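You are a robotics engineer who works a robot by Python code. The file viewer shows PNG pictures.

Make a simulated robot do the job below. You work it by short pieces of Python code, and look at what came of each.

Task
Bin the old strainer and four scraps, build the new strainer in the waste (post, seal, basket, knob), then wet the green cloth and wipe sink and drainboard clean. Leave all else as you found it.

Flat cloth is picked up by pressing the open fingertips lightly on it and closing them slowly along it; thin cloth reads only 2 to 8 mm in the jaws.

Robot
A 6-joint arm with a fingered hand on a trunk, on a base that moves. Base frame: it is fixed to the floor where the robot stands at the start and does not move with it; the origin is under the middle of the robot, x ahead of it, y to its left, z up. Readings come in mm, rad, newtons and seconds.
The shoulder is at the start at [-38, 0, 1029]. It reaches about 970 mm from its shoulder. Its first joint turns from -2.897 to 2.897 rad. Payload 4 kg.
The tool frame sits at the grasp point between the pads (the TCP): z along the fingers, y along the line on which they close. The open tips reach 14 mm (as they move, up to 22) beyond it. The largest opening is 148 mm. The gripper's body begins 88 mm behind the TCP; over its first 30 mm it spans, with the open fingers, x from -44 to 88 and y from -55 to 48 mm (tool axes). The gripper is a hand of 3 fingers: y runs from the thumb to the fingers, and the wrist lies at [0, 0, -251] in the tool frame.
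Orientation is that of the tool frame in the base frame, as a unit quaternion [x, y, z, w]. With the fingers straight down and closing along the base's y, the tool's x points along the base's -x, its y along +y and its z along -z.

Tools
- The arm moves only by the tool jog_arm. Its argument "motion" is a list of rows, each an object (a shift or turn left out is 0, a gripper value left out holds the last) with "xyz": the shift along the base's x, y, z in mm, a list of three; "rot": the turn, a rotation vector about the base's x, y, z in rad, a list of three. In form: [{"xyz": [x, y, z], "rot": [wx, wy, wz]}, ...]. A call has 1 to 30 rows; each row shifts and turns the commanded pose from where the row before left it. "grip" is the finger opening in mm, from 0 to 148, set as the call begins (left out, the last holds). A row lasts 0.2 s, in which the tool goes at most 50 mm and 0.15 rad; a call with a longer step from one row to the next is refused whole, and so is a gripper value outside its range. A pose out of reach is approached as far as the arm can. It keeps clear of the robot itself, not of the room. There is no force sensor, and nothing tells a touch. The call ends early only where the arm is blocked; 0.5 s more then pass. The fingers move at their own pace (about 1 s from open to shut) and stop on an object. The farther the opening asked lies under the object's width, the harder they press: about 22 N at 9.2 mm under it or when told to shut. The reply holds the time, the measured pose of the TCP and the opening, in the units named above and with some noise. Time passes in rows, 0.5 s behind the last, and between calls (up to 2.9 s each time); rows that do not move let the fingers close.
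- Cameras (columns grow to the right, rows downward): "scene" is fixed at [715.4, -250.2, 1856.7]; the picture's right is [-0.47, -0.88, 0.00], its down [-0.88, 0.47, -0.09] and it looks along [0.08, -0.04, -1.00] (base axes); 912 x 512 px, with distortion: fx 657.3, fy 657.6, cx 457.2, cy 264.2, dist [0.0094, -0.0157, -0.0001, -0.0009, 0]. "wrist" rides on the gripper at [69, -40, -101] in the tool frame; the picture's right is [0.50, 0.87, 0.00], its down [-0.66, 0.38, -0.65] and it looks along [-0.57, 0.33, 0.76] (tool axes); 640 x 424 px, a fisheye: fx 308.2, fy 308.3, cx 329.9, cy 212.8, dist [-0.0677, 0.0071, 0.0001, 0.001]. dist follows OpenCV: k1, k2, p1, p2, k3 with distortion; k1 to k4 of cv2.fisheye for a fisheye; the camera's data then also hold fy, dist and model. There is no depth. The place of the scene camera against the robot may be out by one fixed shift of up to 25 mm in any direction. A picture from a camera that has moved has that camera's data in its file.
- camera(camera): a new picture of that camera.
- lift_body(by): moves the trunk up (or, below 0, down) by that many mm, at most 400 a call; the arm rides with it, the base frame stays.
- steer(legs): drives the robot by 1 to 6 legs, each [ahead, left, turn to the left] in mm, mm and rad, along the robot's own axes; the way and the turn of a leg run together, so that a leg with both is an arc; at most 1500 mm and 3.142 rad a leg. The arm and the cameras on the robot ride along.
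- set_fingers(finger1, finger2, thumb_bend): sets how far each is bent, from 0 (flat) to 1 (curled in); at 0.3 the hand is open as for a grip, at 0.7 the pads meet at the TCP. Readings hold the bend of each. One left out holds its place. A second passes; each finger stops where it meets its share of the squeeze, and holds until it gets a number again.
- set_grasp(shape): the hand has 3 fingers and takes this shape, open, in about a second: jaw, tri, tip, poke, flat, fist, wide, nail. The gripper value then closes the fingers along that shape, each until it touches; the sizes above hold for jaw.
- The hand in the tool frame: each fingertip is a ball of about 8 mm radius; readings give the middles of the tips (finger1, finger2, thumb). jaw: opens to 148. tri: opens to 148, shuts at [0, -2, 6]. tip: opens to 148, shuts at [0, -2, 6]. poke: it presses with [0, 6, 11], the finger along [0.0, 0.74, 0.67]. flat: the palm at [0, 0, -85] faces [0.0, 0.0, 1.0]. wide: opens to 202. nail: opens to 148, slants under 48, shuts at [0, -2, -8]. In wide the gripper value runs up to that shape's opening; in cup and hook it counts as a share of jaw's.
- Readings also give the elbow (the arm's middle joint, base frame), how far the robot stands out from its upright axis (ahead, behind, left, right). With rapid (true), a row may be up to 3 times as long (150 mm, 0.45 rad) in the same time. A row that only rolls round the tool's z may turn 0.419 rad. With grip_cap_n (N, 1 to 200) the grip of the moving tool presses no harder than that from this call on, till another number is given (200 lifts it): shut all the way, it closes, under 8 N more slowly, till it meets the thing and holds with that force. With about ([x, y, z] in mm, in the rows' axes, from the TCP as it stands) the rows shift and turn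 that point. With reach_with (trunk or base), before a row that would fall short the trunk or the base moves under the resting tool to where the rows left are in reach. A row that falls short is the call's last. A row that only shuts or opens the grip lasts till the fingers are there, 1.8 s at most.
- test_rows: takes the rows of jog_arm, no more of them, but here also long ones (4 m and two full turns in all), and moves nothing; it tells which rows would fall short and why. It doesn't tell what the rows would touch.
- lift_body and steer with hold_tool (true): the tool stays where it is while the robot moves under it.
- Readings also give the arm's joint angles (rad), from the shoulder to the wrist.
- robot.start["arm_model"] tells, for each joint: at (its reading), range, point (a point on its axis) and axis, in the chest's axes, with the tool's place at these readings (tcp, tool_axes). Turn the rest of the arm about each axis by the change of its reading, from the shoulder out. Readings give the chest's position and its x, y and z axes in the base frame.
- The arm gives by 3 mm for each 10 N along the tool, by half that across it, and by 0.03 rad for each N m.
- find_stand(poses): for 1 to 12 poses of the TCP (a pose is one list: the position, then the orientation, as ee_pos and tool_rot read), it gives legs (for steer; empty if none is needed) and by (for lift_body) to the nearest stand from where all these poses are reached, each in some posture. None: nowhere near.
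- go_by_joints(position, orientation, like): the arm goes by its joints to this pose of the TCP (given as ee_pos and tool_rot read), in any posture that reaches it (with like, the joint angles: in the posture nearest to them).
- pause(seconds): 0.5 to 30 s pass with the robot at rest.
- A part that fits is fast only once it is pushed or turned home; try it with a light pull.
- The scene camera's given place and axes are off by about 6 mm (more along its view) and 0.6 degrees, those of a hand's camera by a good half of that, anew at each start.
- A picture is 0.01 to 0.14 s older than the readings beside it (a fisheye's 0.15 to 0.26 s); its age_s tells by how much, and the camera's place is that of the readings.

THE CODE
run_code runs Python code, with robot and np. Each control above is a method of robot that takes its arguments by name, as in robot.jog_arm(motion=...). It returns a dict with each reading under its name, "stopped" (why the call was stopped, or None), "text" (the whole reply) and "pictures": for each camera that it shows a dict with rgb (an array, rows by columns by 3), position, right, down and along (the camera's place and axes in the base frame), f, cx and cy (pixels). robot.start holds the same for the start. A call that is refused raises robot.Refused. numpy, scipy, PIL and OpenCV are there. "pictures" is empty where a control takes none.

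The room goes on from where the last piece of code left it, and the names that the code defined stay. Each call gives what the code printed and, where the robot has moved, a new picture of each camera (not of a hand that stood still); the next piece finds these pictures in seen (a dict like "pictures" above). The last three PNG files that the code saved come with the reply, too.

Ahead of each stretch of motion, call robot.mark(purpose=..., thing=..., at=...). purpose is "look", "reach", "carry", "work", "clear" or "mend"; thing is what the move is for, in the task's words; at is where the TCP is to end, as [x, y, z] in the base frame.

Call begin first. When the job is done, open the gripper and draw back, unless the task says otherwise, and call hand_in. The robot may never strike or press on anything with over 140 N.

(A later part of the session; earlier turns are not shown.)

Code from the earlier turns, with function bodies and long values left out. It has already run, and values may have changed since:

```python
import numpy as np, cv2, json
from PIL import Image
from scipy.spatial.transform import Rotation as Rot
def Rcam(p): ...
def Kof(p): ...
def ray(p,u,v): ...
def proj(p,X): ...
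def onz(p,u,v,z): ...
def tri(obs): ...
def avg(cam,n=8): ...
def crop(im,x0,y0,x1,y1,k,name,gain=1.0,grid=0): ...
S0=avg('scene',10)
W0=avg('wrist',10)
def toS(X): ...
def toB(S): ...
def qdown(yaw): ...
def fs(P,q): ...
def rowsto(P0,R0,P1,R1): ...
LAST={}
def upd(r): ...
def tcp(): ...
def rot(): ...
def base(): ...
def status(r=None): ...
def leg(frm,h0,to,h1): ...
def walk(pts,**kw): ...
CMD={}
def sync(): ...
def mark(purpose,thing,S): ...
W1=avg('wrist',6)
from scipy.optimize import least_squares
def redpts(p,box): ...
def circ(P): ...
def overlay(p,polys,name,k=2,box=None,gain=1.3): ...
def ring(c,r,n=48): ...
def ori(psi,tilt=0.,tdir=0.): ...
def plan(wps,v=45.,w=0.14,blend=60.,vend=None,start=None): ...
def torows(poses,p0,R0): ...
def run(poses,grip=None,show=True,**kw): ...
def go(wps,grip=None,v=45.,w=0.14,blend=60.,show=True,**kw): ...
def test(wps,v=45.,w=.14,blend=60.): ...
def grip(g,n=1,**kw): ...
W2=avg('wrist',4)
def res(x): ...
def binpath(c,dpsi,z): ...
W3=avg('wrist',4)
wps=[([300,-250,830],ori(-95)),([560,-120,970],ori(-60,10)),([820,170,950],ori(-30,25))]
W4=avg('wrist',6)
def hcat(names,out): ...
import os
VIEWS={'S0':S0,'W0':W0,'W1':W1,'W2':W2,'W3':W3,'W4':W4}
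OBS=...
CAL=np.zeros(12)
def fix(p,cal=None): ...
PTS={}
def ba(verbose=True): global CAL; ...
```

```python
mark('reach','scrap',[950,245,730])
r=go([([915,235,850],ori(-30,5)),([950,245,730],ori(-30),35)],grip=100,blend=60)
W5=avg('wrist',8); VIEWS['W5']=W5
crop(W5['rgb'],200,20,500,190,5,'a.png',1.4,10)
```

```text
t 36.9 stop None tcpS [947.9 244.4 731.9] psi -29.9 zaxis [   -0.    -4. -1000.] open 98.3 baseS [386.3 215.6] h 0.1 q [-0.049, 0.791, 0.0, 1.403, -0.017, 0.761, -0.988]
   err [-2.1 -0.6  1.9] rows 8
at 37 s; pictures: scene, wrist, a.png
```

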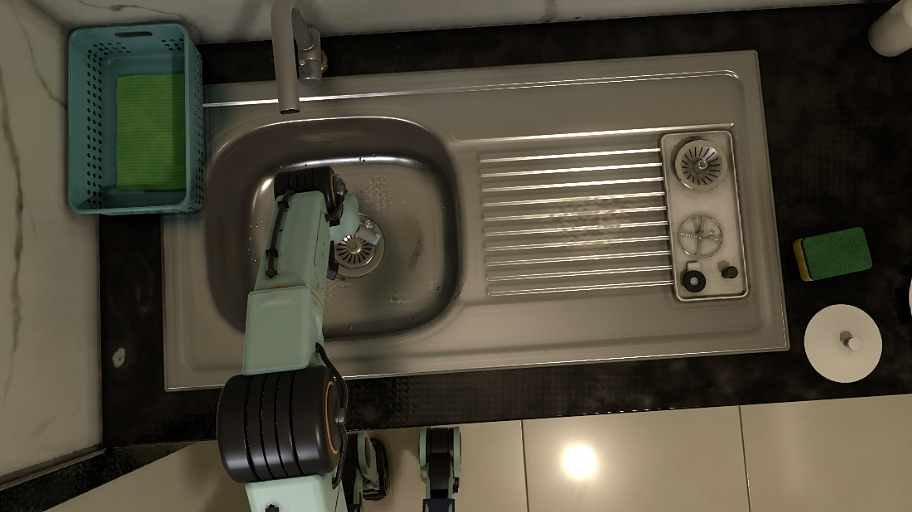

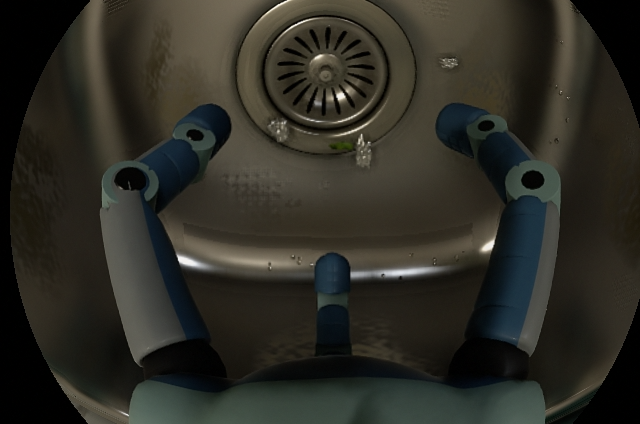

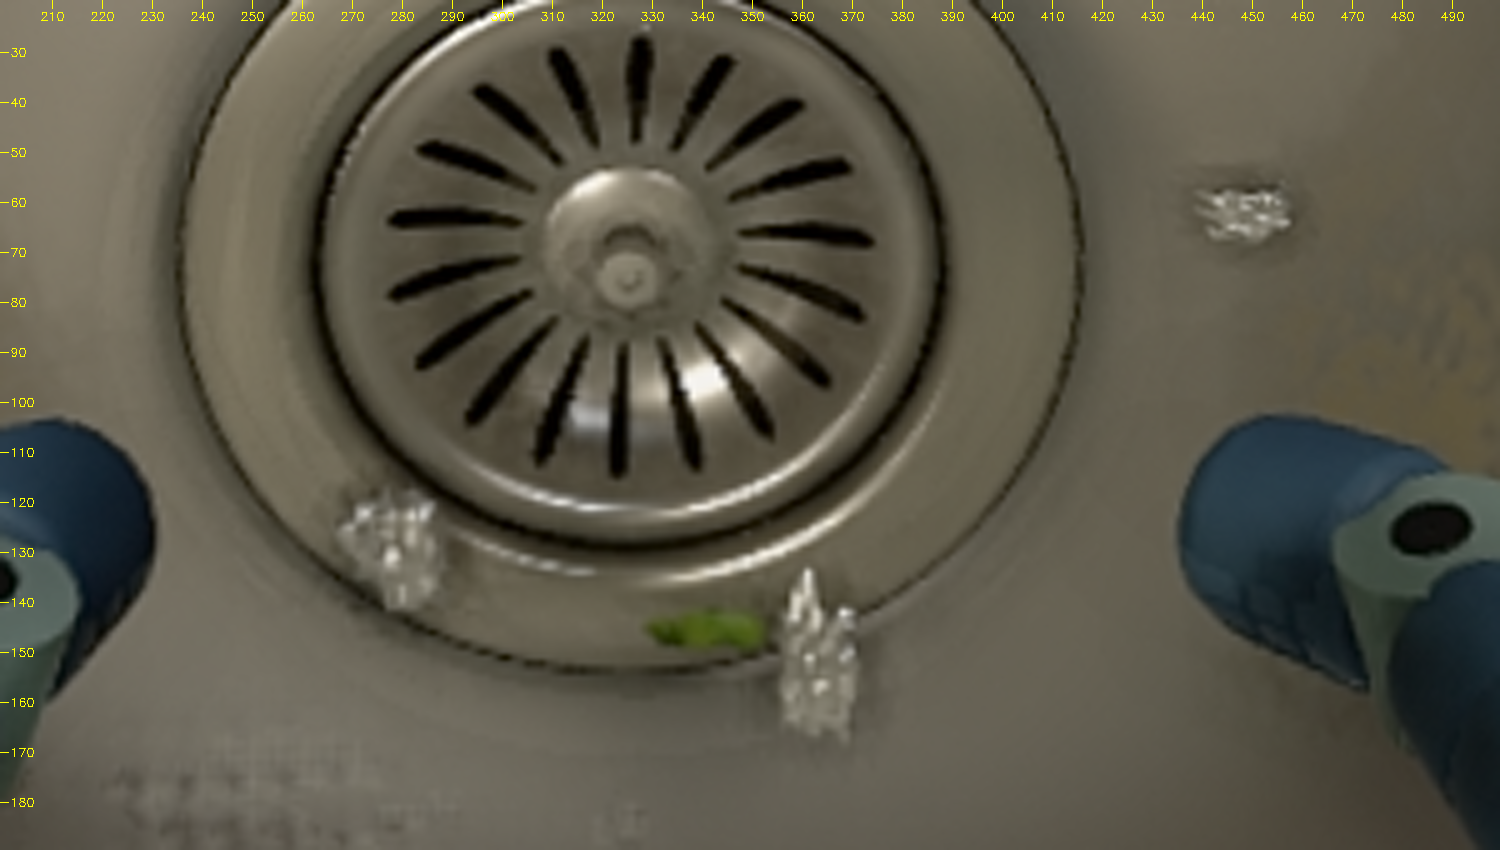

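```python
def darkcircle(p,c,r,z,n=90,dr=3.,sign=-1):
    "pixels of the darkest (sign -1) line near a ring"
    g=cv2.GaussianBlur(p['rgb'].astype(np.float32).mean(2),(0,0),.6); F=fix(p); out=[]
    for a in np.linspace(0,2*np.pi,n,endpoint=False):
        rr=np.linspace(r-dr,r+dr,41); uv=proj(F,toB(np.c_[c[0]+rr*np.cos(a),c[1]+rr*np.sin(a),z+0*rr]))
        if uv.min()<2 or uv[:,0].max()>g.shape[1]-3 or uv[:,1].max()>g.shape[0]-3: continue
        val=cv2.remap(g,uv[None,:,0].astype(np.float32),uv[None,:,1].astype(np.float32),cv2.INTER_CUBIC)[0]
        i=np.argmax(sign*val)
        if 3<i<37 and sign*(val[i]-np.median(val))>4: out.append(uv[i])
    return np.array(out)
def rcirc(P):
    c,r,sd=circ(P)
    for _ in range(4):
        e=np.abs(np.hypot(*(P[:,:2]-c).T)-r); m=e<max(2.5*np.median(e),.25); c,r,sd=circ(P[m])
    return c,r,sd
OBS['oldtop']['W5']=(325.2,75.3); OBS['s_left']['W5']=(448.5,62); OBS['s_green']['W5']=(341,145.7); OBS['s_right']['W5']=(278.5,129.5); OBS['s_big']['W5']=(363.3,153.5)
OBS['bigtip']={'S0':(338.2,223.3),'W4':(396.2,56.7),'W5':(361,133.5)}
ba(False)
for it in range(2):
  for v in ('S0','W4','W5'):
    p=VIEWS[v]; F=fix(p); c=PTS['flange']
    px=darkcircle(p,c,58.5,c[2],dr=5); cc,rr,sd=rcirc(toS([onz(F,*q,c[2]) for q in px]))
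    print(v,len(px),cc,rr,sd); OBS['flange'][v]=tuple(proj(F,toB([*cc,c[2]]))[0])+(.25,)
  ba(it==1)
```

```text
CAL [ -5.8 -11.4  15.6  -1.6  10.4  -2.1  -0.2   3.3  -2.9   1.4   3.6   0.5] sd [5.7 5.9 4.6 5.5 4.2 4.2 2.4 2.5 2.1 3.5 3.4 3. ]
S0 86 [921.8 242.1] 58.67867723835582 0.3355730468316114
W4 67 [924.7 242.8] 59.55381295456582 0.16803423187017505
W5 72 [922.6 241.9] 59.96368930316178 0.14563695967629275
CAL [ -5.6 -11.6  15.2  -1.7  10.   -1.6  -0.2   3.3  -2.9   1.6   3.6   0.1] sd [5.6 5.8 4.6 5.4 4.1 4.2 2.4 2.4 2.1 3.5 3.4 2.9]
S0 85 [921.5 241.8] 58.57784270310243 0.3031098077355207
W4 67 [921.8 241.7] 58.78390062917478 0.18684825967299606
W5 72 [921.3 241.8] 58.52450693934159 0.12435906595280775
FR [ 696.  -442.3  836.4] sd [2.9 2.6 4.3] {'S0': 0.1, 'W0': 0.2, 'W1': 0.3}
BR [1170.7 -442.   835.1] sd [3.4 3.  5.1] {'S0': 0.1, 'W0': 0.4, 'W1': 0.5}
seal [ 809.5 -304.1  844.3] sd [2.8 2.1 4.2] {'S0': 0.3, 'W0': 0.3, 'W1': 0.4}
knobtop [ 819.4 -358.6  852.6] sd [2.9 2.2 4.2] {'S0': 0.1, 'W0': 0.2, 'W1': 0.3}
posttop [ 878.5 -322.4  881.6] sd [2.8 2.3 4.2] {'S0': 0.3, 'W0': 1.1, 'W1': 0.8}
oldtop [922.  241.9 640.8] sd [2.4 2.5 3.6] {'S0': 0.2, 'W4': 0.2, 'W5': 0.2}
flange [921.5 241.8 644.2] sd [2.3 2.5 2.8] {'S0': 0.0, 'W4': 0.0, 'W5': 0.0}
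s_left [904.8 321.2 646.6] sd [2.6 2.7 3.5] {'S0': 0.0, 'W4': 0.3, 'W5': 0.1}
s_green [972.9 253.1 644.2] sd [2.7 2.6 3.7] {'S0': 0.4, 'W4': 0.2, 'W5': 0.2}
s_right [958.  210.5 648. ] sd [2.4 2.6 3.2] {'S0': 0.2, 'W4': 0.1, 'W5': 0.0}
s_big [978.3 269.1 645.6] sd [2.8 2.6 3.8] {'S0': 0.2, 'W4': 0.1, 'W5': 0.1}
lever [1146.   257.6  945.5] sd [2.6 2.9 3.3] {'S0': 0.0, 'W4': 0.0}
tapface [1139.   257.4  891.2] sd [2.5 2.9 3.4] {'S0': 0.1, 'W4': 0.1}
rib1 [810.3  11.4 836.2] sd [2.1 2.6 3. ] {'S0': 0.6, 'W4': 0.4}
bigtip [964.  266.8 642.4] sd [2.7 2.5 4. ] {'S0': 0.2, 'W4': 0.2, 'W5': 0.1}
CAL [ -5.7 -11.7  15.4  -1.8  10.1  -1.7  -0.2   3.4  -2.9   1.5   3.7   0.2] sd [5.7 5.9 4.6 5.4 4.2 4.2 2.4 2.5 2.1 3.5 3.4 2.9]
at 37 s; pictures: none, as the robot has not moved
```

```python
def tipsB(r=None):
    r=r or LAST
    return np.array(r['ee_pos'])+Rot.from_quat(r['tool_rot']).apply(np.array(r['fingertips']))
def ballring(p,C,rad=8,n=60):
    d=C-p['position'];D=np.linalg.norm(d);d/=D;e1=np.cross(d,[0.3,.2,1]);e1/=np.linalg.norm(e1);e2=np.cross(d,e1)
    a=np.linspace(0,2*np.pi,n,endpoint=False)[:,None]; rr=rad*np.sqrt(1-(rad/D)**2)
    return toS(C-d*rad**2/D+rr*(np.cos(a)*e1+np.sin(a)*e2))
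print(LAST['fingertips'],LAST['ee_pos'],LAST['tool_rot'],W5['position'], rot().inv().apply(W5['position']-tcp()))
overlay(W5,[np.vstack([ballring(W5,C) for C in tipsB()])],'a.png',k=4,box=(150,80,520,320),gain=1.6)
F=fix(W5)
overlay(F,[np.vstack([ballring(F,C) for C in tipsB()])],'b.png',k=4,box=(150,80,520,320),gain=1.6)
```

```text
[[50.0, 29.6, 6.1], [-50.7, 29.2, 6.3], [0.1, -58.3, 6.0]] [964.3, -168.2, 731.9] [0.456, 0.89, -0.002, 0.0] [ 893.3 -135.2  831.3] [ 68.1 -38.7 -99.4]
at 37 s; pictures: a.png, b.png
```

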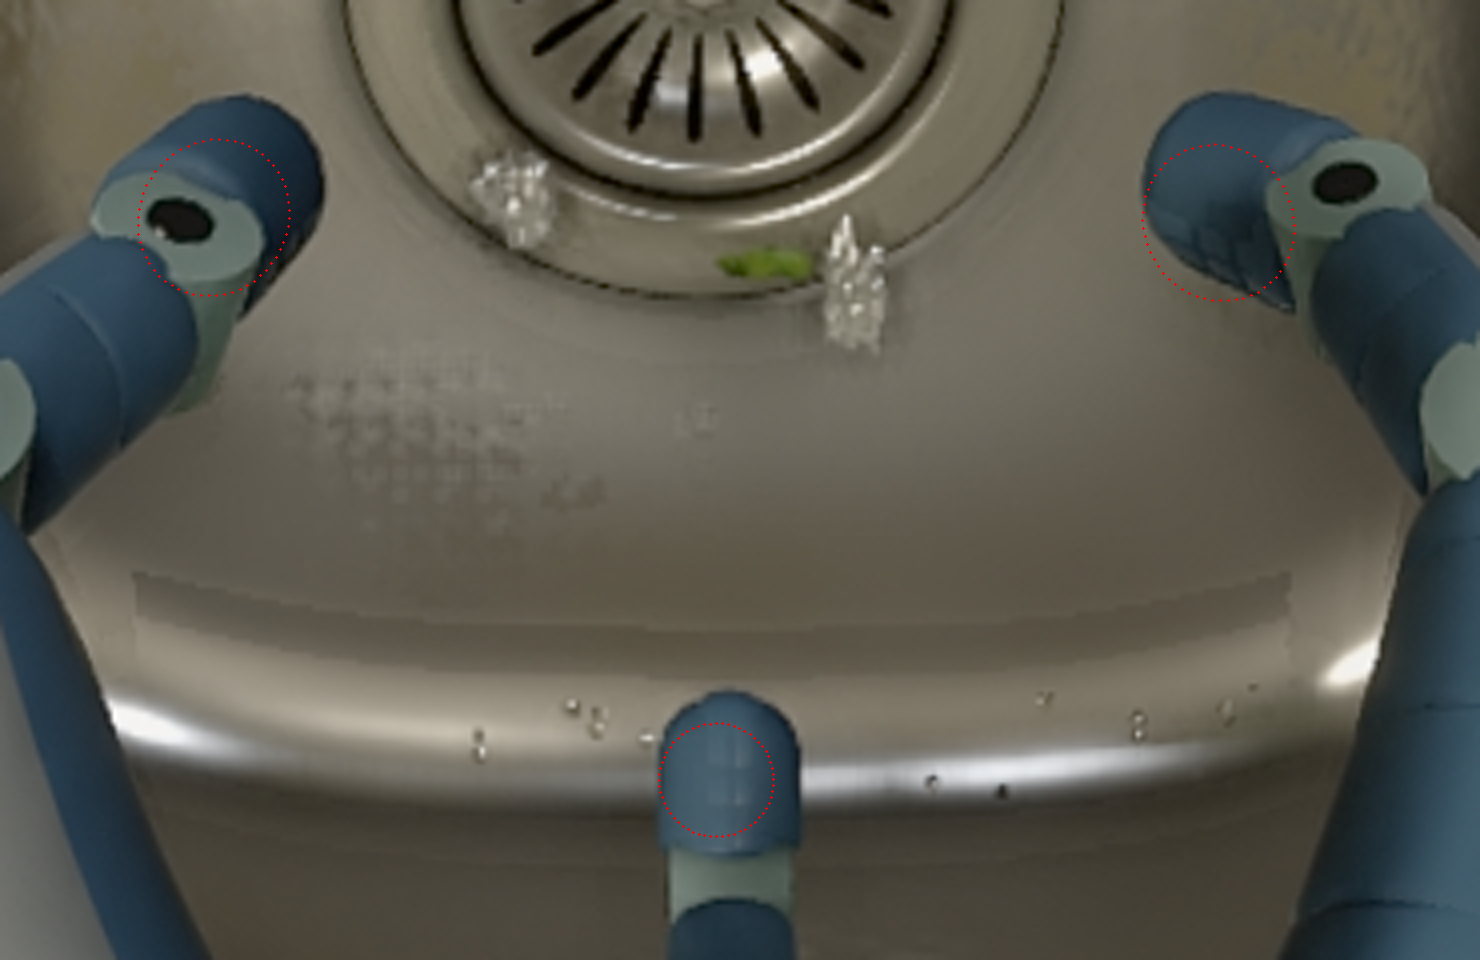

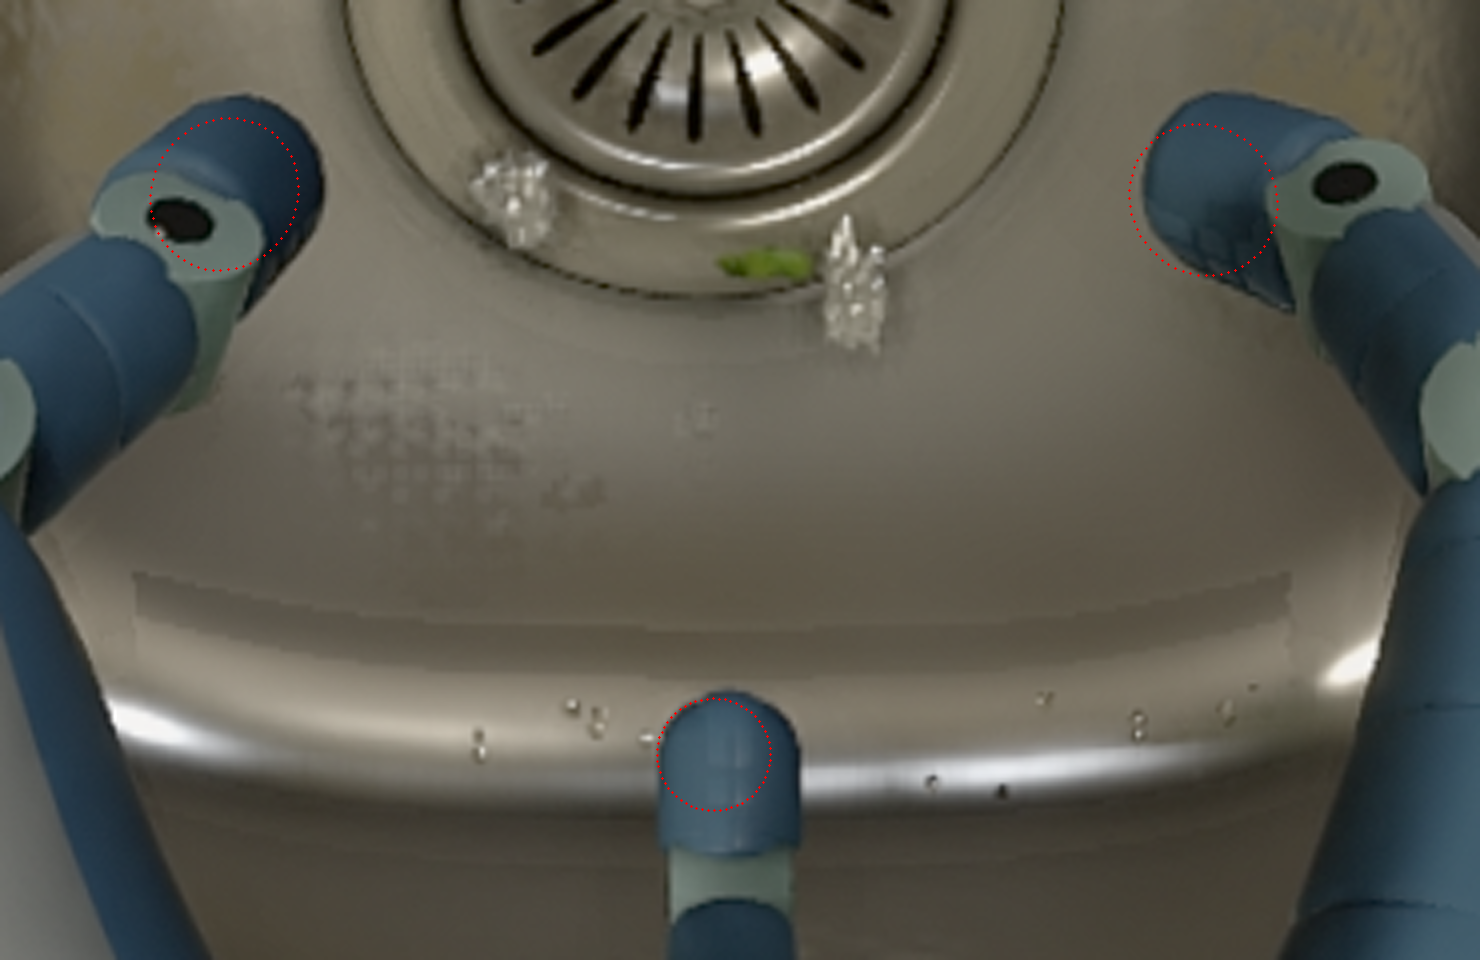

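```python
rs=[robot.camera(camera='wrist') for _ in range(6)]
print(rs[0].keys())
for r in rs: print(r['pictures']['wrist']['position'],np.round(r['pictures']['wrist']['along']*1000,1), r.get('ee_pos'))
for v in ('W0','W1','W2','W3','W4'): print(v,VIEWS[v]['position'])
p=robot.start['pictures']['wrist']; Rt=Rot.from_quat(robot.start['tool_rot'])
print(Rt.inv().apply(p['position']-np.array(robot.start['ee_pos'])), np.round(Rt.inv().as_matrix()@Rcam(p),4).tolist())
print(Rot.from_quat(LAST['tool_rot']).inv().apply(LAST['pictures']['wrist']['position']-tcp()), np.round(rot().inv().as_matrix()@Rcam(LAST['pictures']['wrist']),4).tolist())
```

```text
dict_keys(['stopped', 'text', 'taken', 'pictures'])
[ 893.3 -135.2  831.3] [ 594.6 -270.4 -757.2] None
[ 893.3 -135.2  831.3] [ 594.6 -270.4 -757.2] None
[ 893.3 -135.2  831.3] [ 594.6 -270.4 -757.2] None
[ 893.3 -135.2  831.3] [ 594.6 -270.4 -757.2] None
[ 893.3 -135.2  831.3] [ 594.6 -270.4 -757.2] None
[ 893.3 -135.2  831.3] [ 594.6 -270.4 -757.2] None
W0 [ 194.6 -350.4 1144.6]
W1 [ 304.6 -192.1 1143.3]
W2 [ 252.5 -193.9  428.7]
W3 [-183.9   17.9  550. ]
W4 [ 712.8 -135.5 1006. ]
[  68.1  -40.  -101.3] [[0.5016, -0.6552, -0.5649], [0.8651, 0.3809, 0.3264], [0.0013, -0.6524, 0.7579]]
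Traceback (most recent call last):
  File "code25", line 8, in <module>
    print(Rot.from_quat(LAST['tool_rot']).inv().apply(LAST['pictures']['wrist']['position']-tcp()), np.round(rot().inv().as_matrix()@Rcam(LAST['pictures']['wrist']),4).tolist())
                                                      ~~~~~~~~~~~~~~~~^^^^^^^^^
KeyError: 'wrist'
at 37 s; pictures: none, as the robot has not moved
```

```python
RM=Rt.inv().as_matrix()@Rcam(robot.start['pictures']['wrist']); PM=np.array([68.7,-40,-101.1])
TOOLCAM=dict(W5); TOOLCAM['position']=PM.copy(); TOOLCAM['right'],TOOLCAM['down'],TOOLCAM['along']=RM.T
def toolpose(p):
    R=Rcam(p)@RM.T; return p['position']-R@PM, Rot.from_matrix(R)
rr=58.3
TIPOBS=[([rr*.866,rr*.5,6.1],(458.2,125.5)),([-rr*.866,rr*.5,6.1],(332.2,270)),([0,-rr,6.1],(207.8,126.5))]
def ba(verbose=True):
    global CAL
    names=[n for n in OBS if len(OBS[n])>1]; vs=[v for v in VIEWS if v[0]=='W' and any(v in OBS[n] for n in names)]
    X0=np.array([tri([(fix(VIEWS[v]),*uv[:2]) for v,uv in OBS[n].items()])[0] for n in names])
    def f(x,ret=False):
        cal=x[:12];X=x[12:12+3*len(names)].reshape(-1,3);dv=x[12+3*len(names):].reshape(-1,6)
        F={v:fix(p,cal) for v,p in VIEWS.items() if v[0]=='S' or v in vs}
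        for v,d in zip(vs,dv): F[v]=fix(F[v],np.r_[np.zeros(6),d])
        out=[];det={}
        for n,Xi in zip(names,X):
            for v,uv in OBS[n].items():
                e=(proj(F[v],Xi)[0]-uv[:2]); det[n,v]=e; out+=list(e/(uv[2] if len(uv)>2 else .6))
        T=fix(TOOLCAM,cal)
        for i,(C,uv) in enumerate(TIPOBS):
            e=proj(T,C)[0]-uv; det['tip',i]=e; out+=list(e/[1.2,3.])
        out+=list(cal/np.array([15,15,18,8,8,8,2.5,2.5,2.5,4.5,4.5,4.5]))+list((dv/np.array([.4,.4,.4,1,1,1])).ravel())
        return det if ret else np.array(out)
    s=least_squares(f,np.r_[CAL,X0.ravel(),np.zeros(6*len(vs))],loss='soft_l1',f_scale=2)
    CAL=s.x[:12]; det=f(s.x,True); C=np.linalg.inv(s.jac.T@s.jac); sd=np.sqrt(np.diag(C))
    for i,(n,Xi) in enumerate(zip(names,s.x[12:12+3*len(names)].reshape(-1,3))):
        PTS[n]=toS(Xi)
        if verbose is True or (verbose and n in verbose): print(n,PTS[n],'sd',sd[12+3*i:15+3*i],{v:round(float(np.linalg.norm(e)),1) for (m,v),e in det.items() if m==n})
    if verbose: print('CAL',CAL,'sd',sd[:12],'tips',[det['tip',i] for i in range(3)])
ba(['oldtop','flange','s_left','s_green','s_right','s_big','bigtip','lever'])
print(toS(toolpose(W5)[0]),toS(tcp()))
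def ortho(p,z,box,k,name,gain=1.4,marks=(),raw=False):
    "top view of plane z; box=(d0,d1,l0,l1); up is +d, left is +l"
    d0,d1,l0,l1=box; D,L=np.meshgrid(np.arange(d1,d0,-1/k),np.arange(l1,l0,-1/k),indexing='ij')
    uv=proj(fix(p),toB(np.c_[D.ravel(),L.ravel(),np.full(D.size,z)])).astype(np.float32)
    im=cv2.remap(p['rgb'].astype(np.float32),uv[:,0].reshape(D.shape),uv[:,1].reshape(D.shape),cv2.INTER_CUBIC)
    if raw: return im
    im=np.clip(255*(np.maximum(im,0)/255)**(1/gain),0,255).astype(np.uint8)
    st=10 if k>=4 else (20 if k>=2 else 50)
    for d in range(int(d0//st+1)*st,int(d1),st):
        Y=int((d1-d)*k); cv2.line(im,(0,Y),(8,Y),(255,255,0),1); cv2.putText(im,str(d),(10,Y+4),0,.4,(255,255,0),1)
    for l in range(int(l0//st+1)*st,int(l1),st):
        X=int((l1-l)*k); cv2.line(im,(X,0),(X,8),(255,255,0),1); cv2.putText(im,str(l),(X-12,20),0,.4,(255,255,0),1)
    for m in marks: cv2.circle(im,(int((l1-m[1])*k),int((d1-m[0])*k)),int(m[2]*k) if len(m)>2 else 2,(255,0,0),1)
    if name: Image.fromarray(im).save(name)
    return im
_=ortho(W5,PTS['flange'][2]+1.5,(870,1010,170,345),8,'a.png')
```

```text
oldtop [924.4 240.5 638.5] sd [1.3 0.8 3.3] {'S0': 0.2, 'W4': 0.3, 'W5': 0.2}
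flange [923.9 240.4 642. ] sd [1.  0.8 2.3] {'S0': 0.1, 'W4': 0.1, 'W5': 0.0}
s_left [907.4 319.5 644.2] sd [1.5 1.1 3.1] {'S0': 0.0, 'W4': 0.1, 'W5': 0.0}
s_green [975.1 251.6 641.9] sd [1.7 0.9 3.3] {'S0': 0.4, 'W4': 0.1, 'W5': 0.2}
s_right [960.3 209.2 645.5] sd [1.3 1.1 2.6] {'S0': 0.2, 'W4': 0.1, 'W5': 0.1}
s_big [980.5 267.5 643.2] sd [1.9 0.9 3.3] {'S0': 0.2, 'W4': 0.2, 'W5': 0.2}
lever [1147.9  255.7  942.4] sd [1.9 1.6 1.8] {'S0': 0.1, 'W4': 0.1}
bigtip [966.2 265.2 640.2] sd [1.9 0.9 3.6] {'S0': 0.2, 'W4': 0.3, 'W5': 0.2}
CAL [ -5.8 -14.9  21.5  -2.8  10.7  -0.   -1.5   3.7   1.6   5.1   3.    0.6] sd [5.1 5.6 3.4 5.1 4.2 3.8 0.6 0.9 0.9 3.3 3.  2.8] tips [array([-0.9,  1.8]), array([-0.2, -0.4]), array([ 0.8, -0.4])]
[949.2 245.2 730.3] [947.9 244.4 731.9]
at 37 s; pictures: a.png
```

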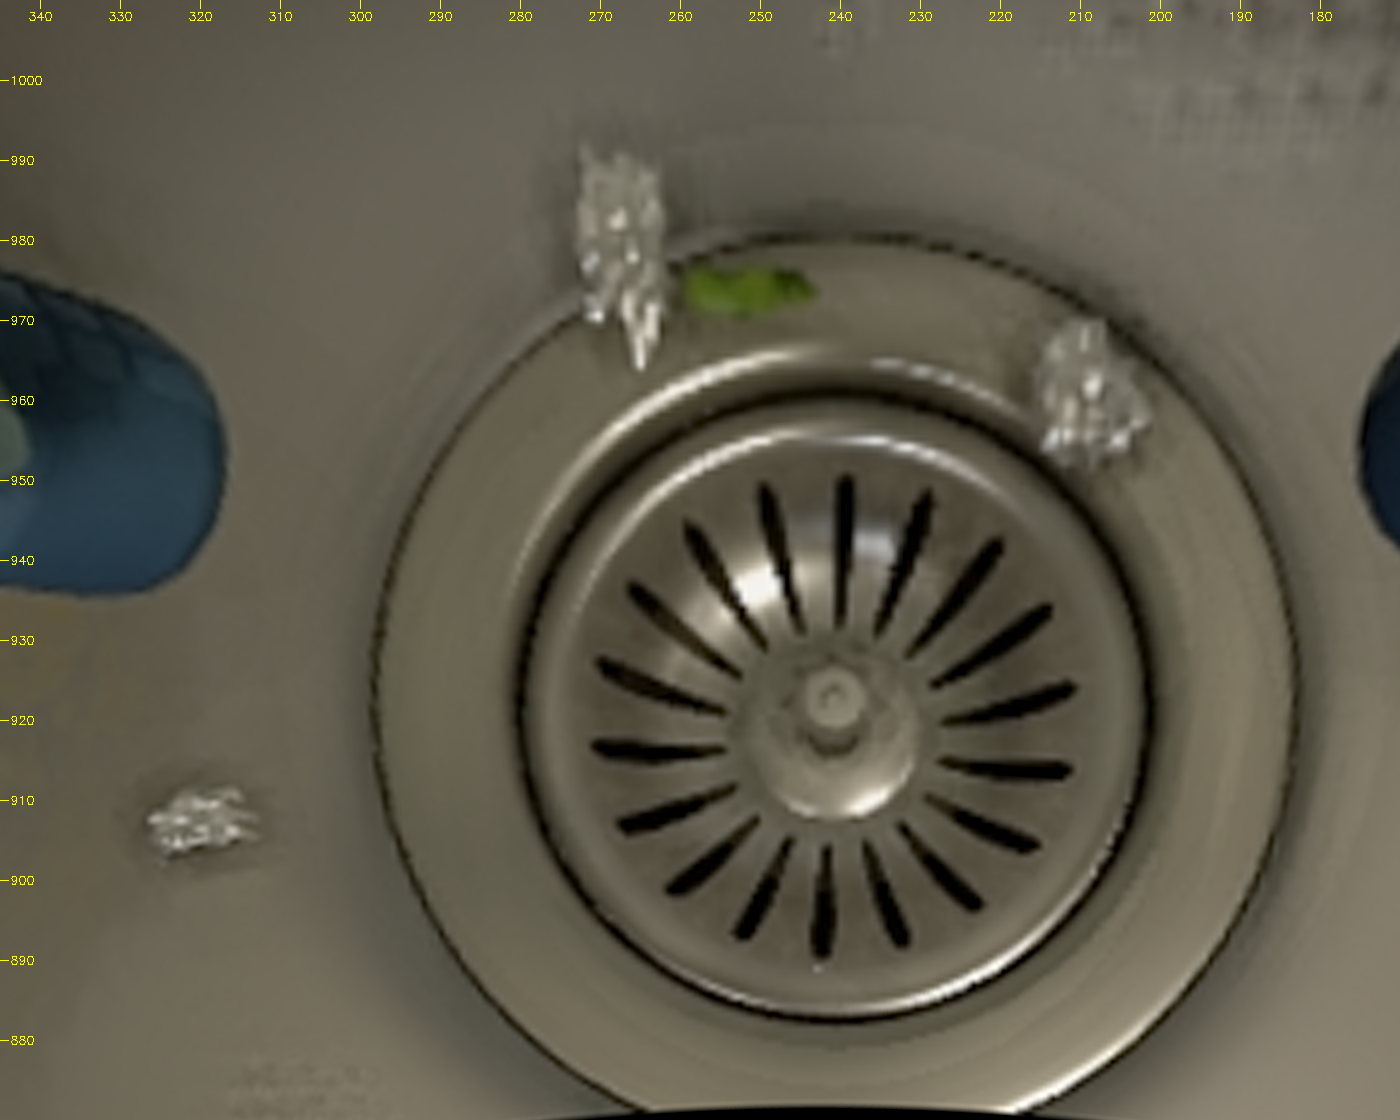

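```python
r=upd(robot.set_grasp(shape='nail')); print(r['opening'],r['fingertips'],r['bend'])
mark('reach','scrap',[907,319,680])
r=go([([907,319,685],ori(-82))],grip=19,v=30)
print(r['fingertips'],r['bend'])
W6=avg('wrist',6); VIEWS['W6']=W6
print(toS(toolpose(W6)[0]))
F=fix(W6)
overlay(F,[np.vstack([ballring(F,C) for C in toolpose(W6)[0]+toolpose(W6)[1].apply(r['fingertips'])]),[PTS['s_left']]],'a.png',k=4,box=(170,30,490,290),gain=1.6)
```

```text
147.0 [[71.9, 41.5, 6.0], [-70.6, 40.8, 6.7], [1.1, -80.0, 7.4]] [0.3, 0.3, 0.31]
t 39.9 stop None tcpS [903.4 320.  685. ] psi -82.1 zaxis [   -1.    -6. -1000.] open 37.5 baseS [386.3 215.6] h 0.1 q [-0.182, 0.817, 0.0, 1.534, -0.066, 0.609, 0.096]
   err [-3.6  1.   0. ] rows 8
[[17.9, 10.3, -7.9], [-16.2, 8.9, -8.5], [0.1, -25.3, -8.1]] [0.68, 0.7, 0.52]
[905.5 321.  683.7]
at 40 s; pictures: scene, wrist, a.png
```

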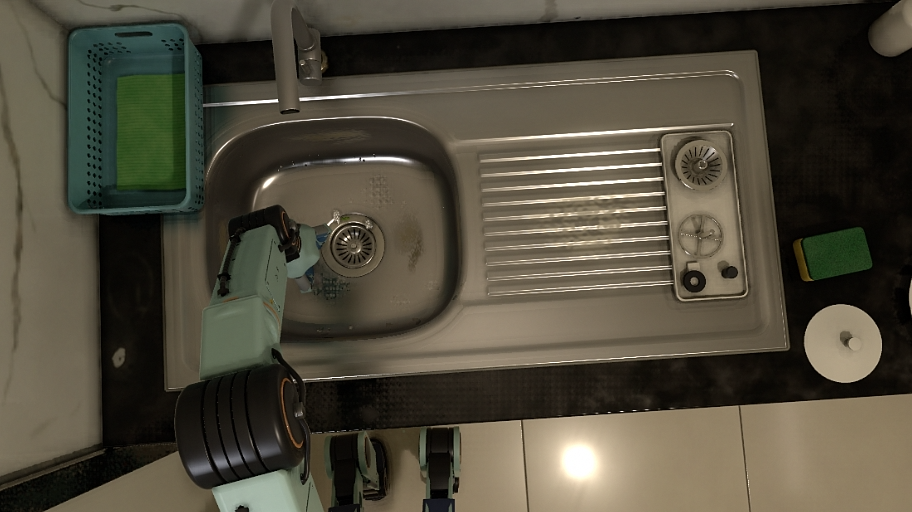

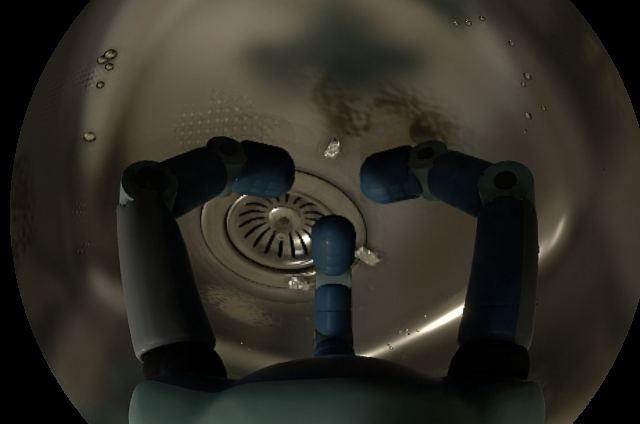

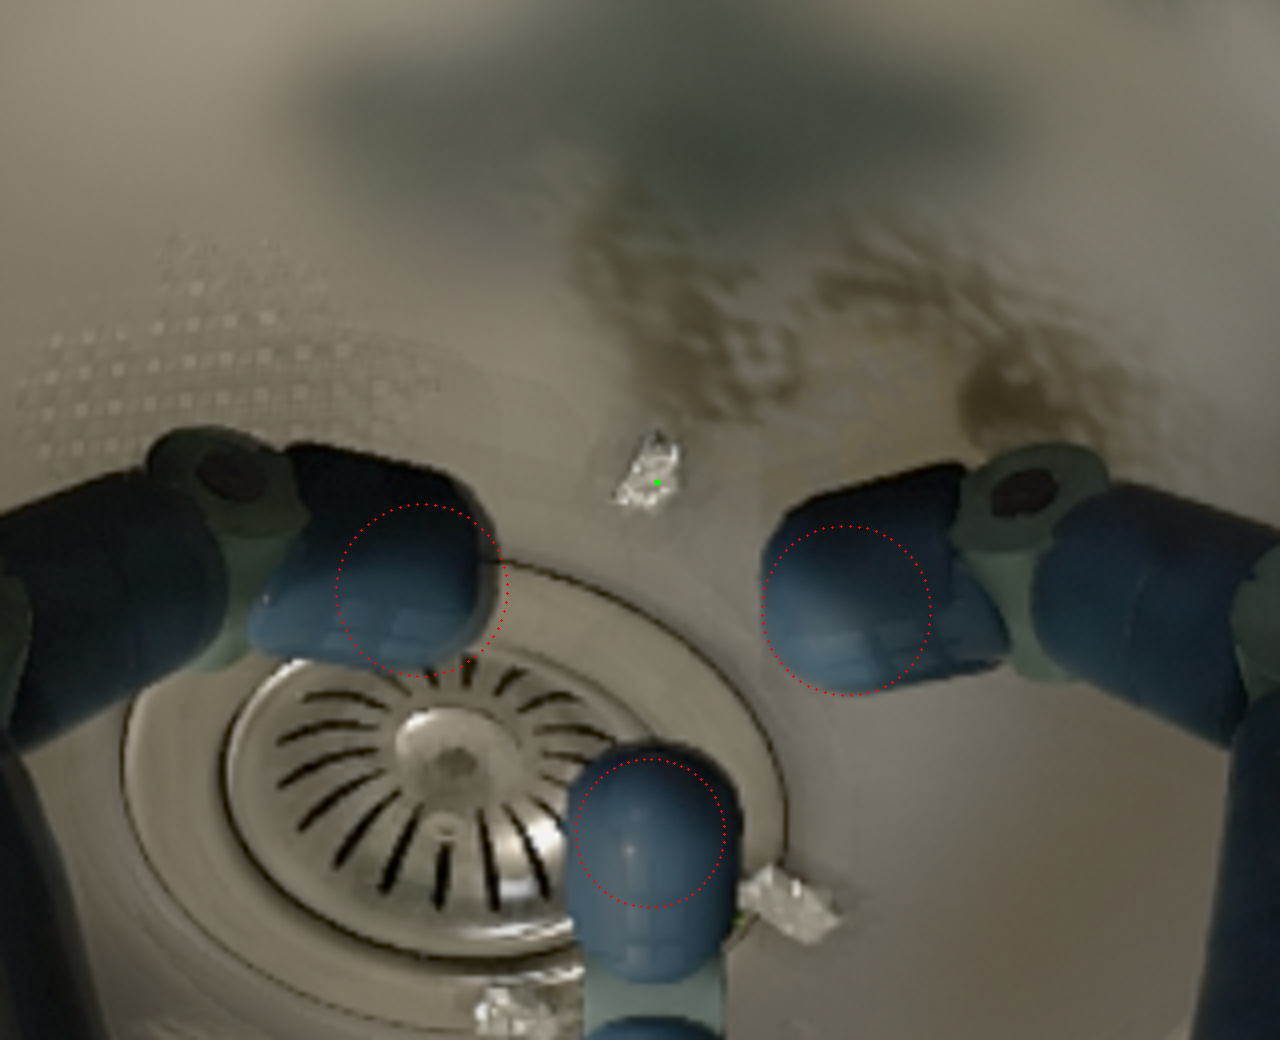

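```python
r=upd(robot.pause(seconds=.5)); print(r['opening'],r['fingertips'],r['bend'],toS(tcp()))
OBS['s_left']['W6']=(332.3,147.5,1.); OBS['oldtop']['W6']=(280.5,236.7); OBS['s_big']['W6']=(368.5,256.3,1.2)
c=PTS['flange'];F=fix(W6)
px=darkcircle(W6,c,58,c[2],dr=5); cc,rr,sd=rcirc(toS([onz(F,*q,c[2]) for q in px])); print(len(px),cc,rr,sd)
OBS['flange']['W6']=tuple(proj(F,toB([*cc,c[2]]))[0])+(.5,)
ba(['oldtop','flange','s_left','s_green','s_right','s_big'])
crop(W6['rgb'],190,120,400,300,7,'a.png',1.6,10)
```

```text
19.5 [[12.8, 7.6, -9.2], [-12.6, 7.0, -9.0], [0.1, -18.8, -9.0]] [0.72, 0.72, 0.57] [903.7 320.  685.2]
51 [922.1 243.5] 57.297554981666444 0.23423542456002674
oldtop [924.  240.7 636.4] sd [0.7 0.8 1.5] {'S0': 0.3, 'W4': 0.4, 'W5': 0.2, 'W6': 0.4}
flange [923.9 240.7 639. ] sd [0.6 0.7 1.4] {'S0': 0.1, 'W4': 0.2, 'W5': 0.1, 'W6': 0.2}
s_left [906.7 320.  643.2] sd [0.7 0.7 1.6] {'S0': 0.2, 'W4': 0.3, 'W5': 0.3, 'W6': 0.3}
s_green [975.3 252.  639.8] sd [1.5 0.9 3. ] {'S0': 0.4, 'W4': 0.2, 'W5': 0.2}
s_right [960.2 209.3 643.8] sd [1.  1.  2.4] {'S0': 0.3, 'W4': 0.1, 'W5': 0.0}
s_big [980.5 267.9 641.7] sd [0.9 0.8 1.8] {'S0': 0.1, 'W4': 0.2, 'W5': 0.1, 'W6': 0.7}
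CAL [ -5.3 -14.3  20.8  -2.5  10.5  -0.8  -1.2   3.9   1.3   7.6   2.7  -0.4] sd [5.  5.6 3.4 5.  4.1 3.7 0.5 0.8 0.9 3.3 2.8 2.7] tips [array([-1.6,  2.3]), array([-0.6, -0.1]), array([ 0.7, -0.1])]
at 41 s; pictures: scene, wrist, a.png
```

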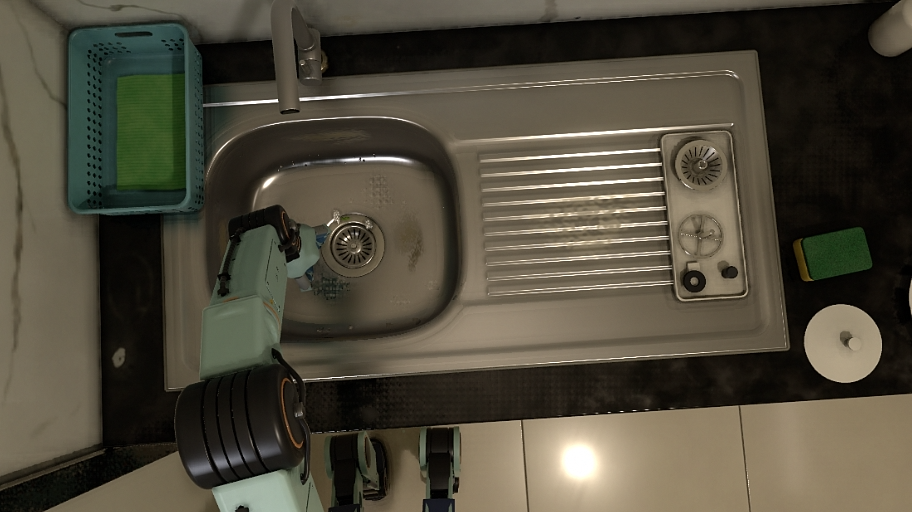

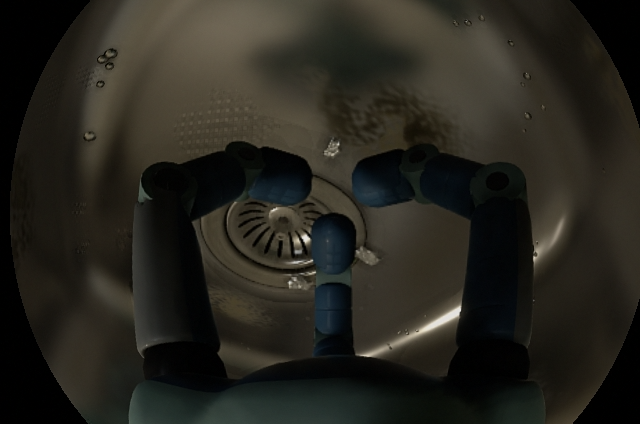

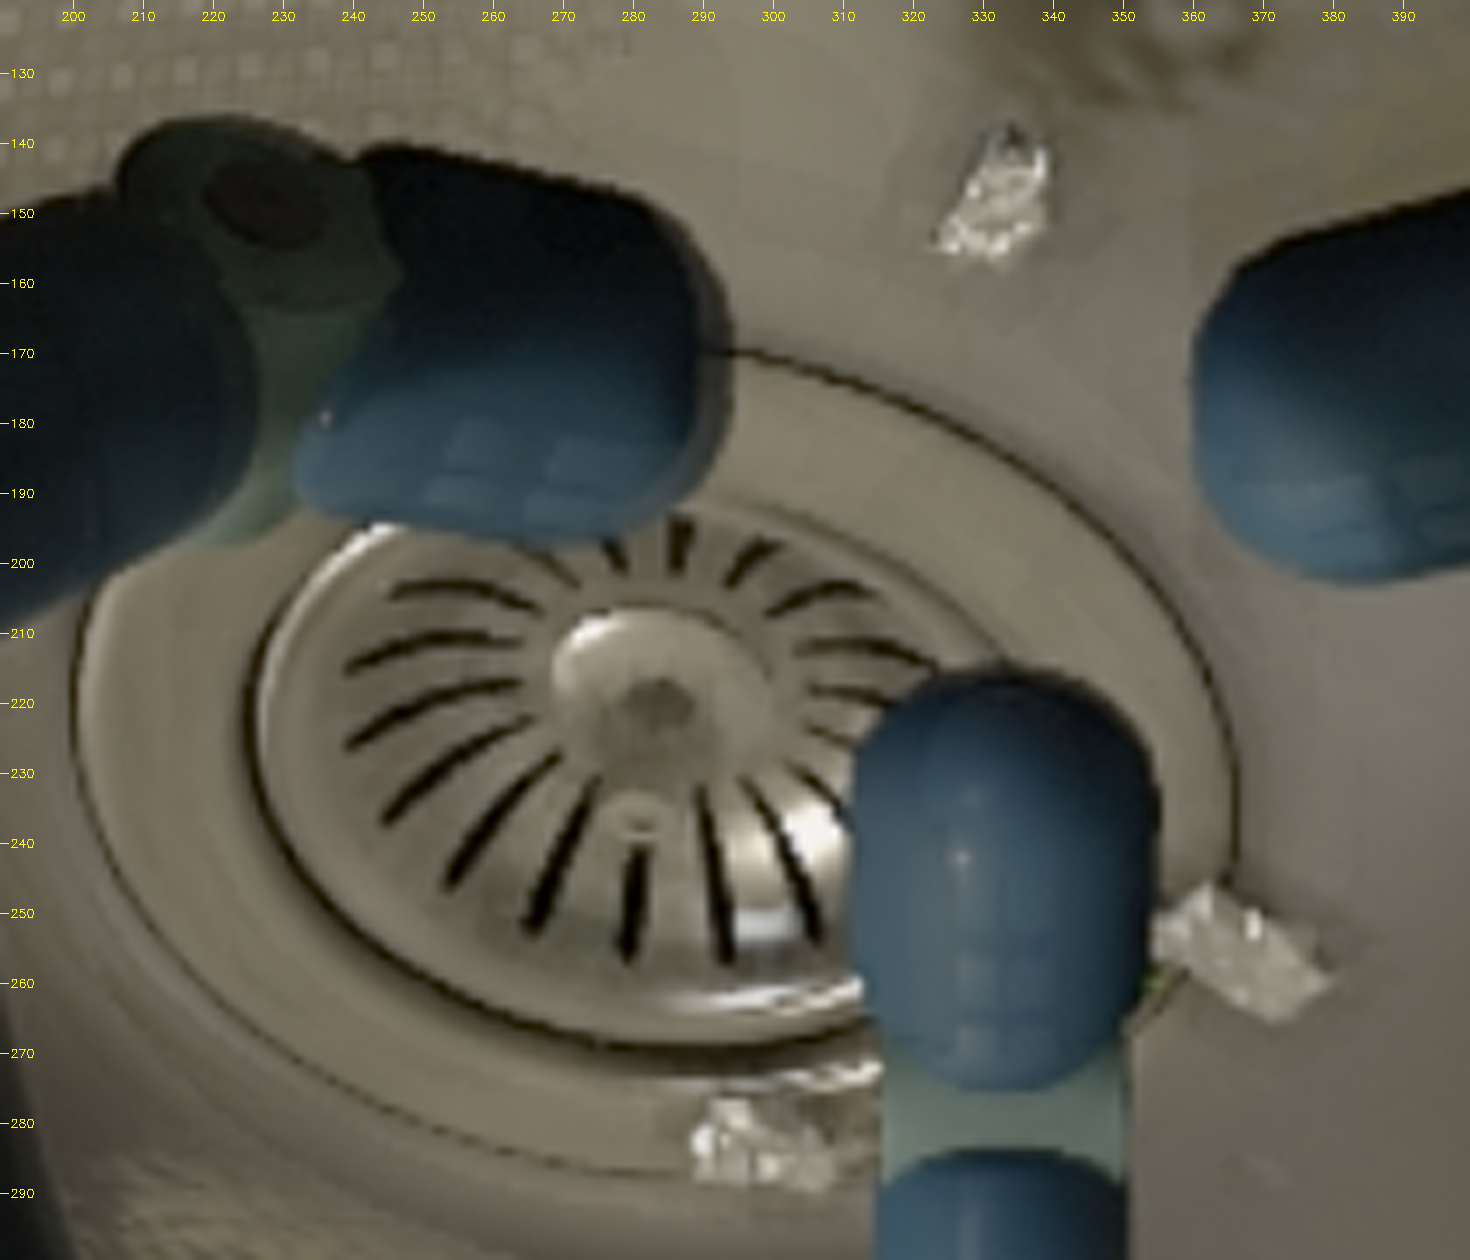

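```python
def look(n=3):
    p=avg('wrist',n); return p
def here():
    p=robot.camera(camera='wrist')['pictures']['wrist']; P,R=toolpose(p); return toS(P),R
def bias(): return here()[0]-toS(CMD['p'])
def yv(psi): return np.array([-np.sin(np.radians(psi)),np.cos(np.radians(psi)),0])
bb=bias();print('bias',bb)
T=np.array([906.7,320,640.5])+2.5*yv(-82)
mark('reach','scrap',T)
r=go([(T-bb+[0,0,8],None,20),(T-bb,None,5)],grip=24,blend=4)
print(r['fingertips'],here()[0],T)
p=look();crop(p['rgb'],230,120,440,300,6,'a.png',1.7,10)
```

```text
bias [-1.4  2.1 -1.2]
t 41.9 stop None tcpS [910.4 320.  646.7] psi -81.9 zaxis [    0.     0. -1000.] open 24.7 baseS [386.3 215.6] h 0.1 q [-0.178, 0.909, 0.0, 1.475, -0.061, 0.572, 0.086]
   err [-0.1  1.8  5. ] rows 5
[[16.3, 8.6, -10.0], [-17.3, 10.5, -7.8], [0.1, -18.8, -9.0]] [911.2 320.9 645.3] [909.2 320.3 640.5]
at 42 s; pictures: scene, wrist, a.png
```

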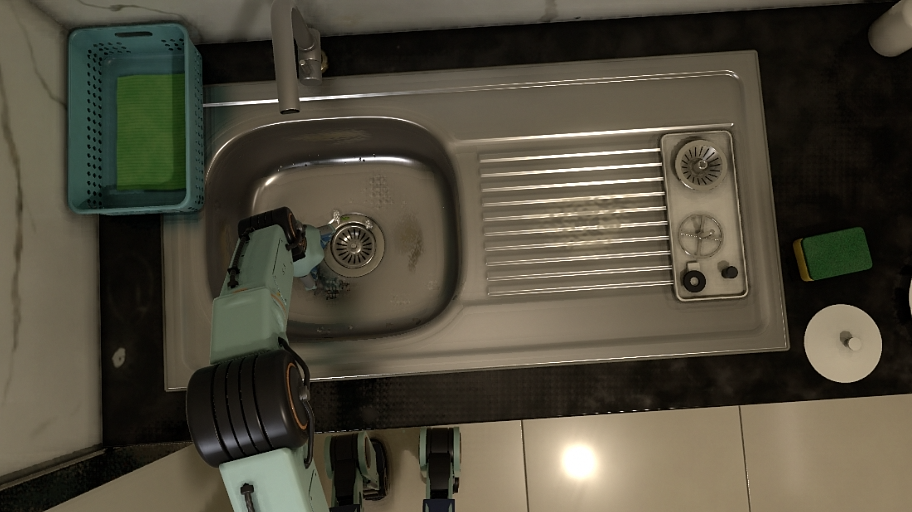

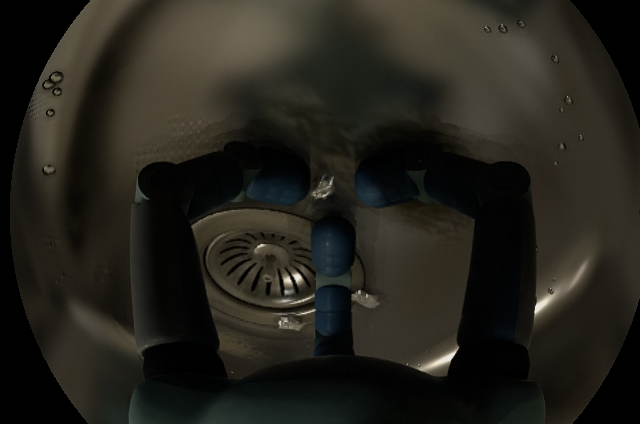

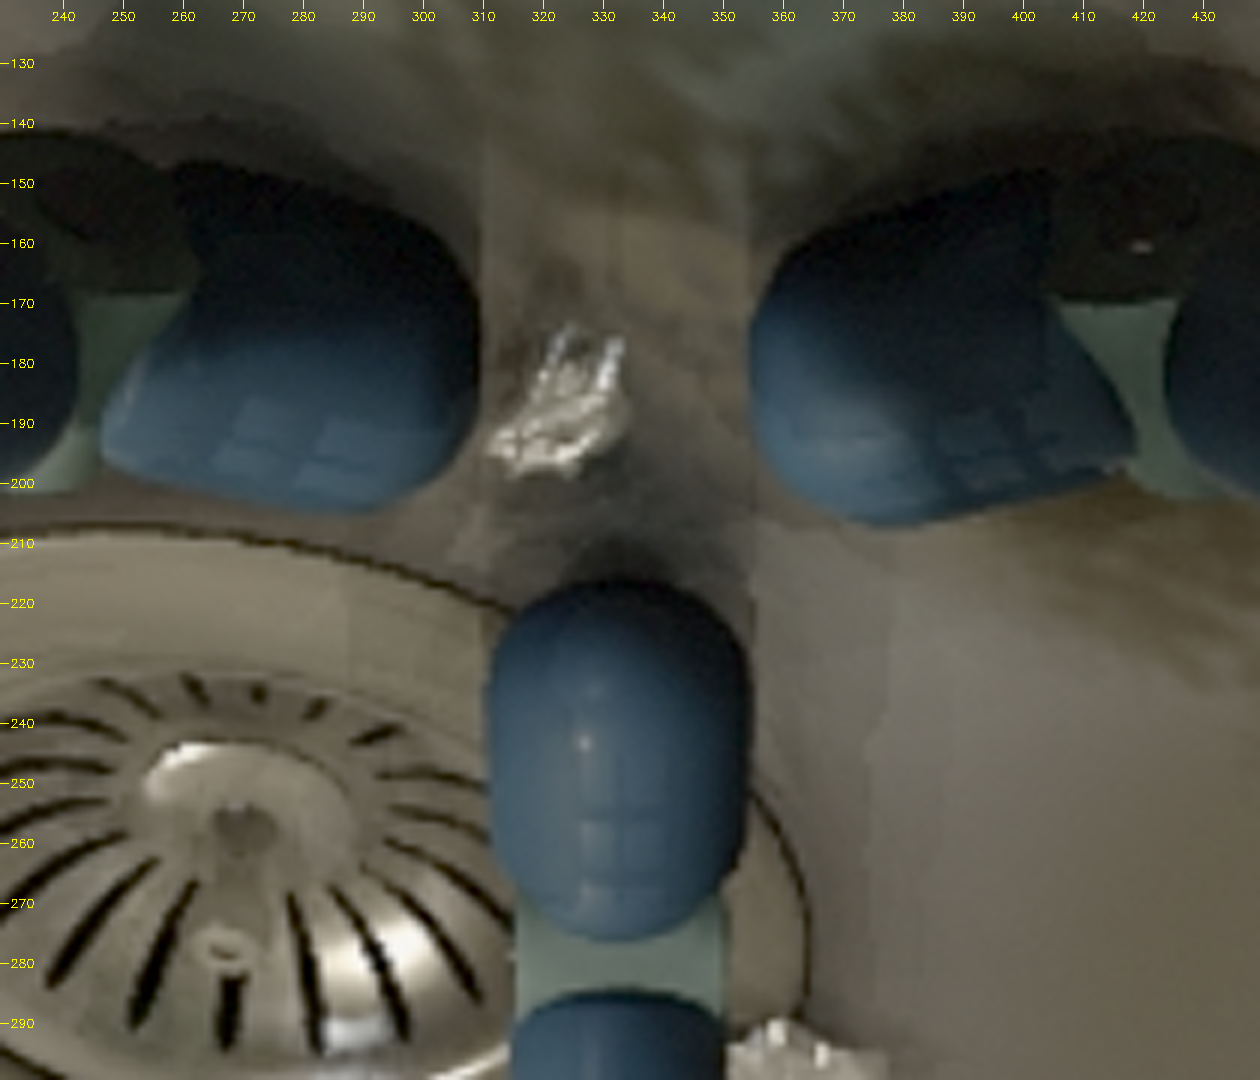

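```python
p=toS(CMD['p'])
run([(toB(p+[-1.5,0,3.5]),CMD['R'])]*7,grip=0,grip_cap_n=5)
print(LAST['fingertips'],LAST['opening'],here()[0])
p=look();crop(p['rgb'],250,130,420,280,6,'a.png',1.7,10)
```

```text
t 43.4 stop None tcpS [908.1 319.2 647.8] psi -81.9 zaxis [    3.    -4. -1000.] open 5.8 baseS [386.3 215.6] h 0.1 q [-0.178, 0.902, 0.0, 1.489, -0.066, 0.565, 0.091]
   err [-1.   0.9  2.6] rows 7
[[9.7, 5.2, -8.8], [-8.2, 3.9, -8.5], [-0.3, -10.1, -9.3]] 5.8 [908.1 319.7 647. ]
at 43 s; pictures: scene, wrist, a.png
```

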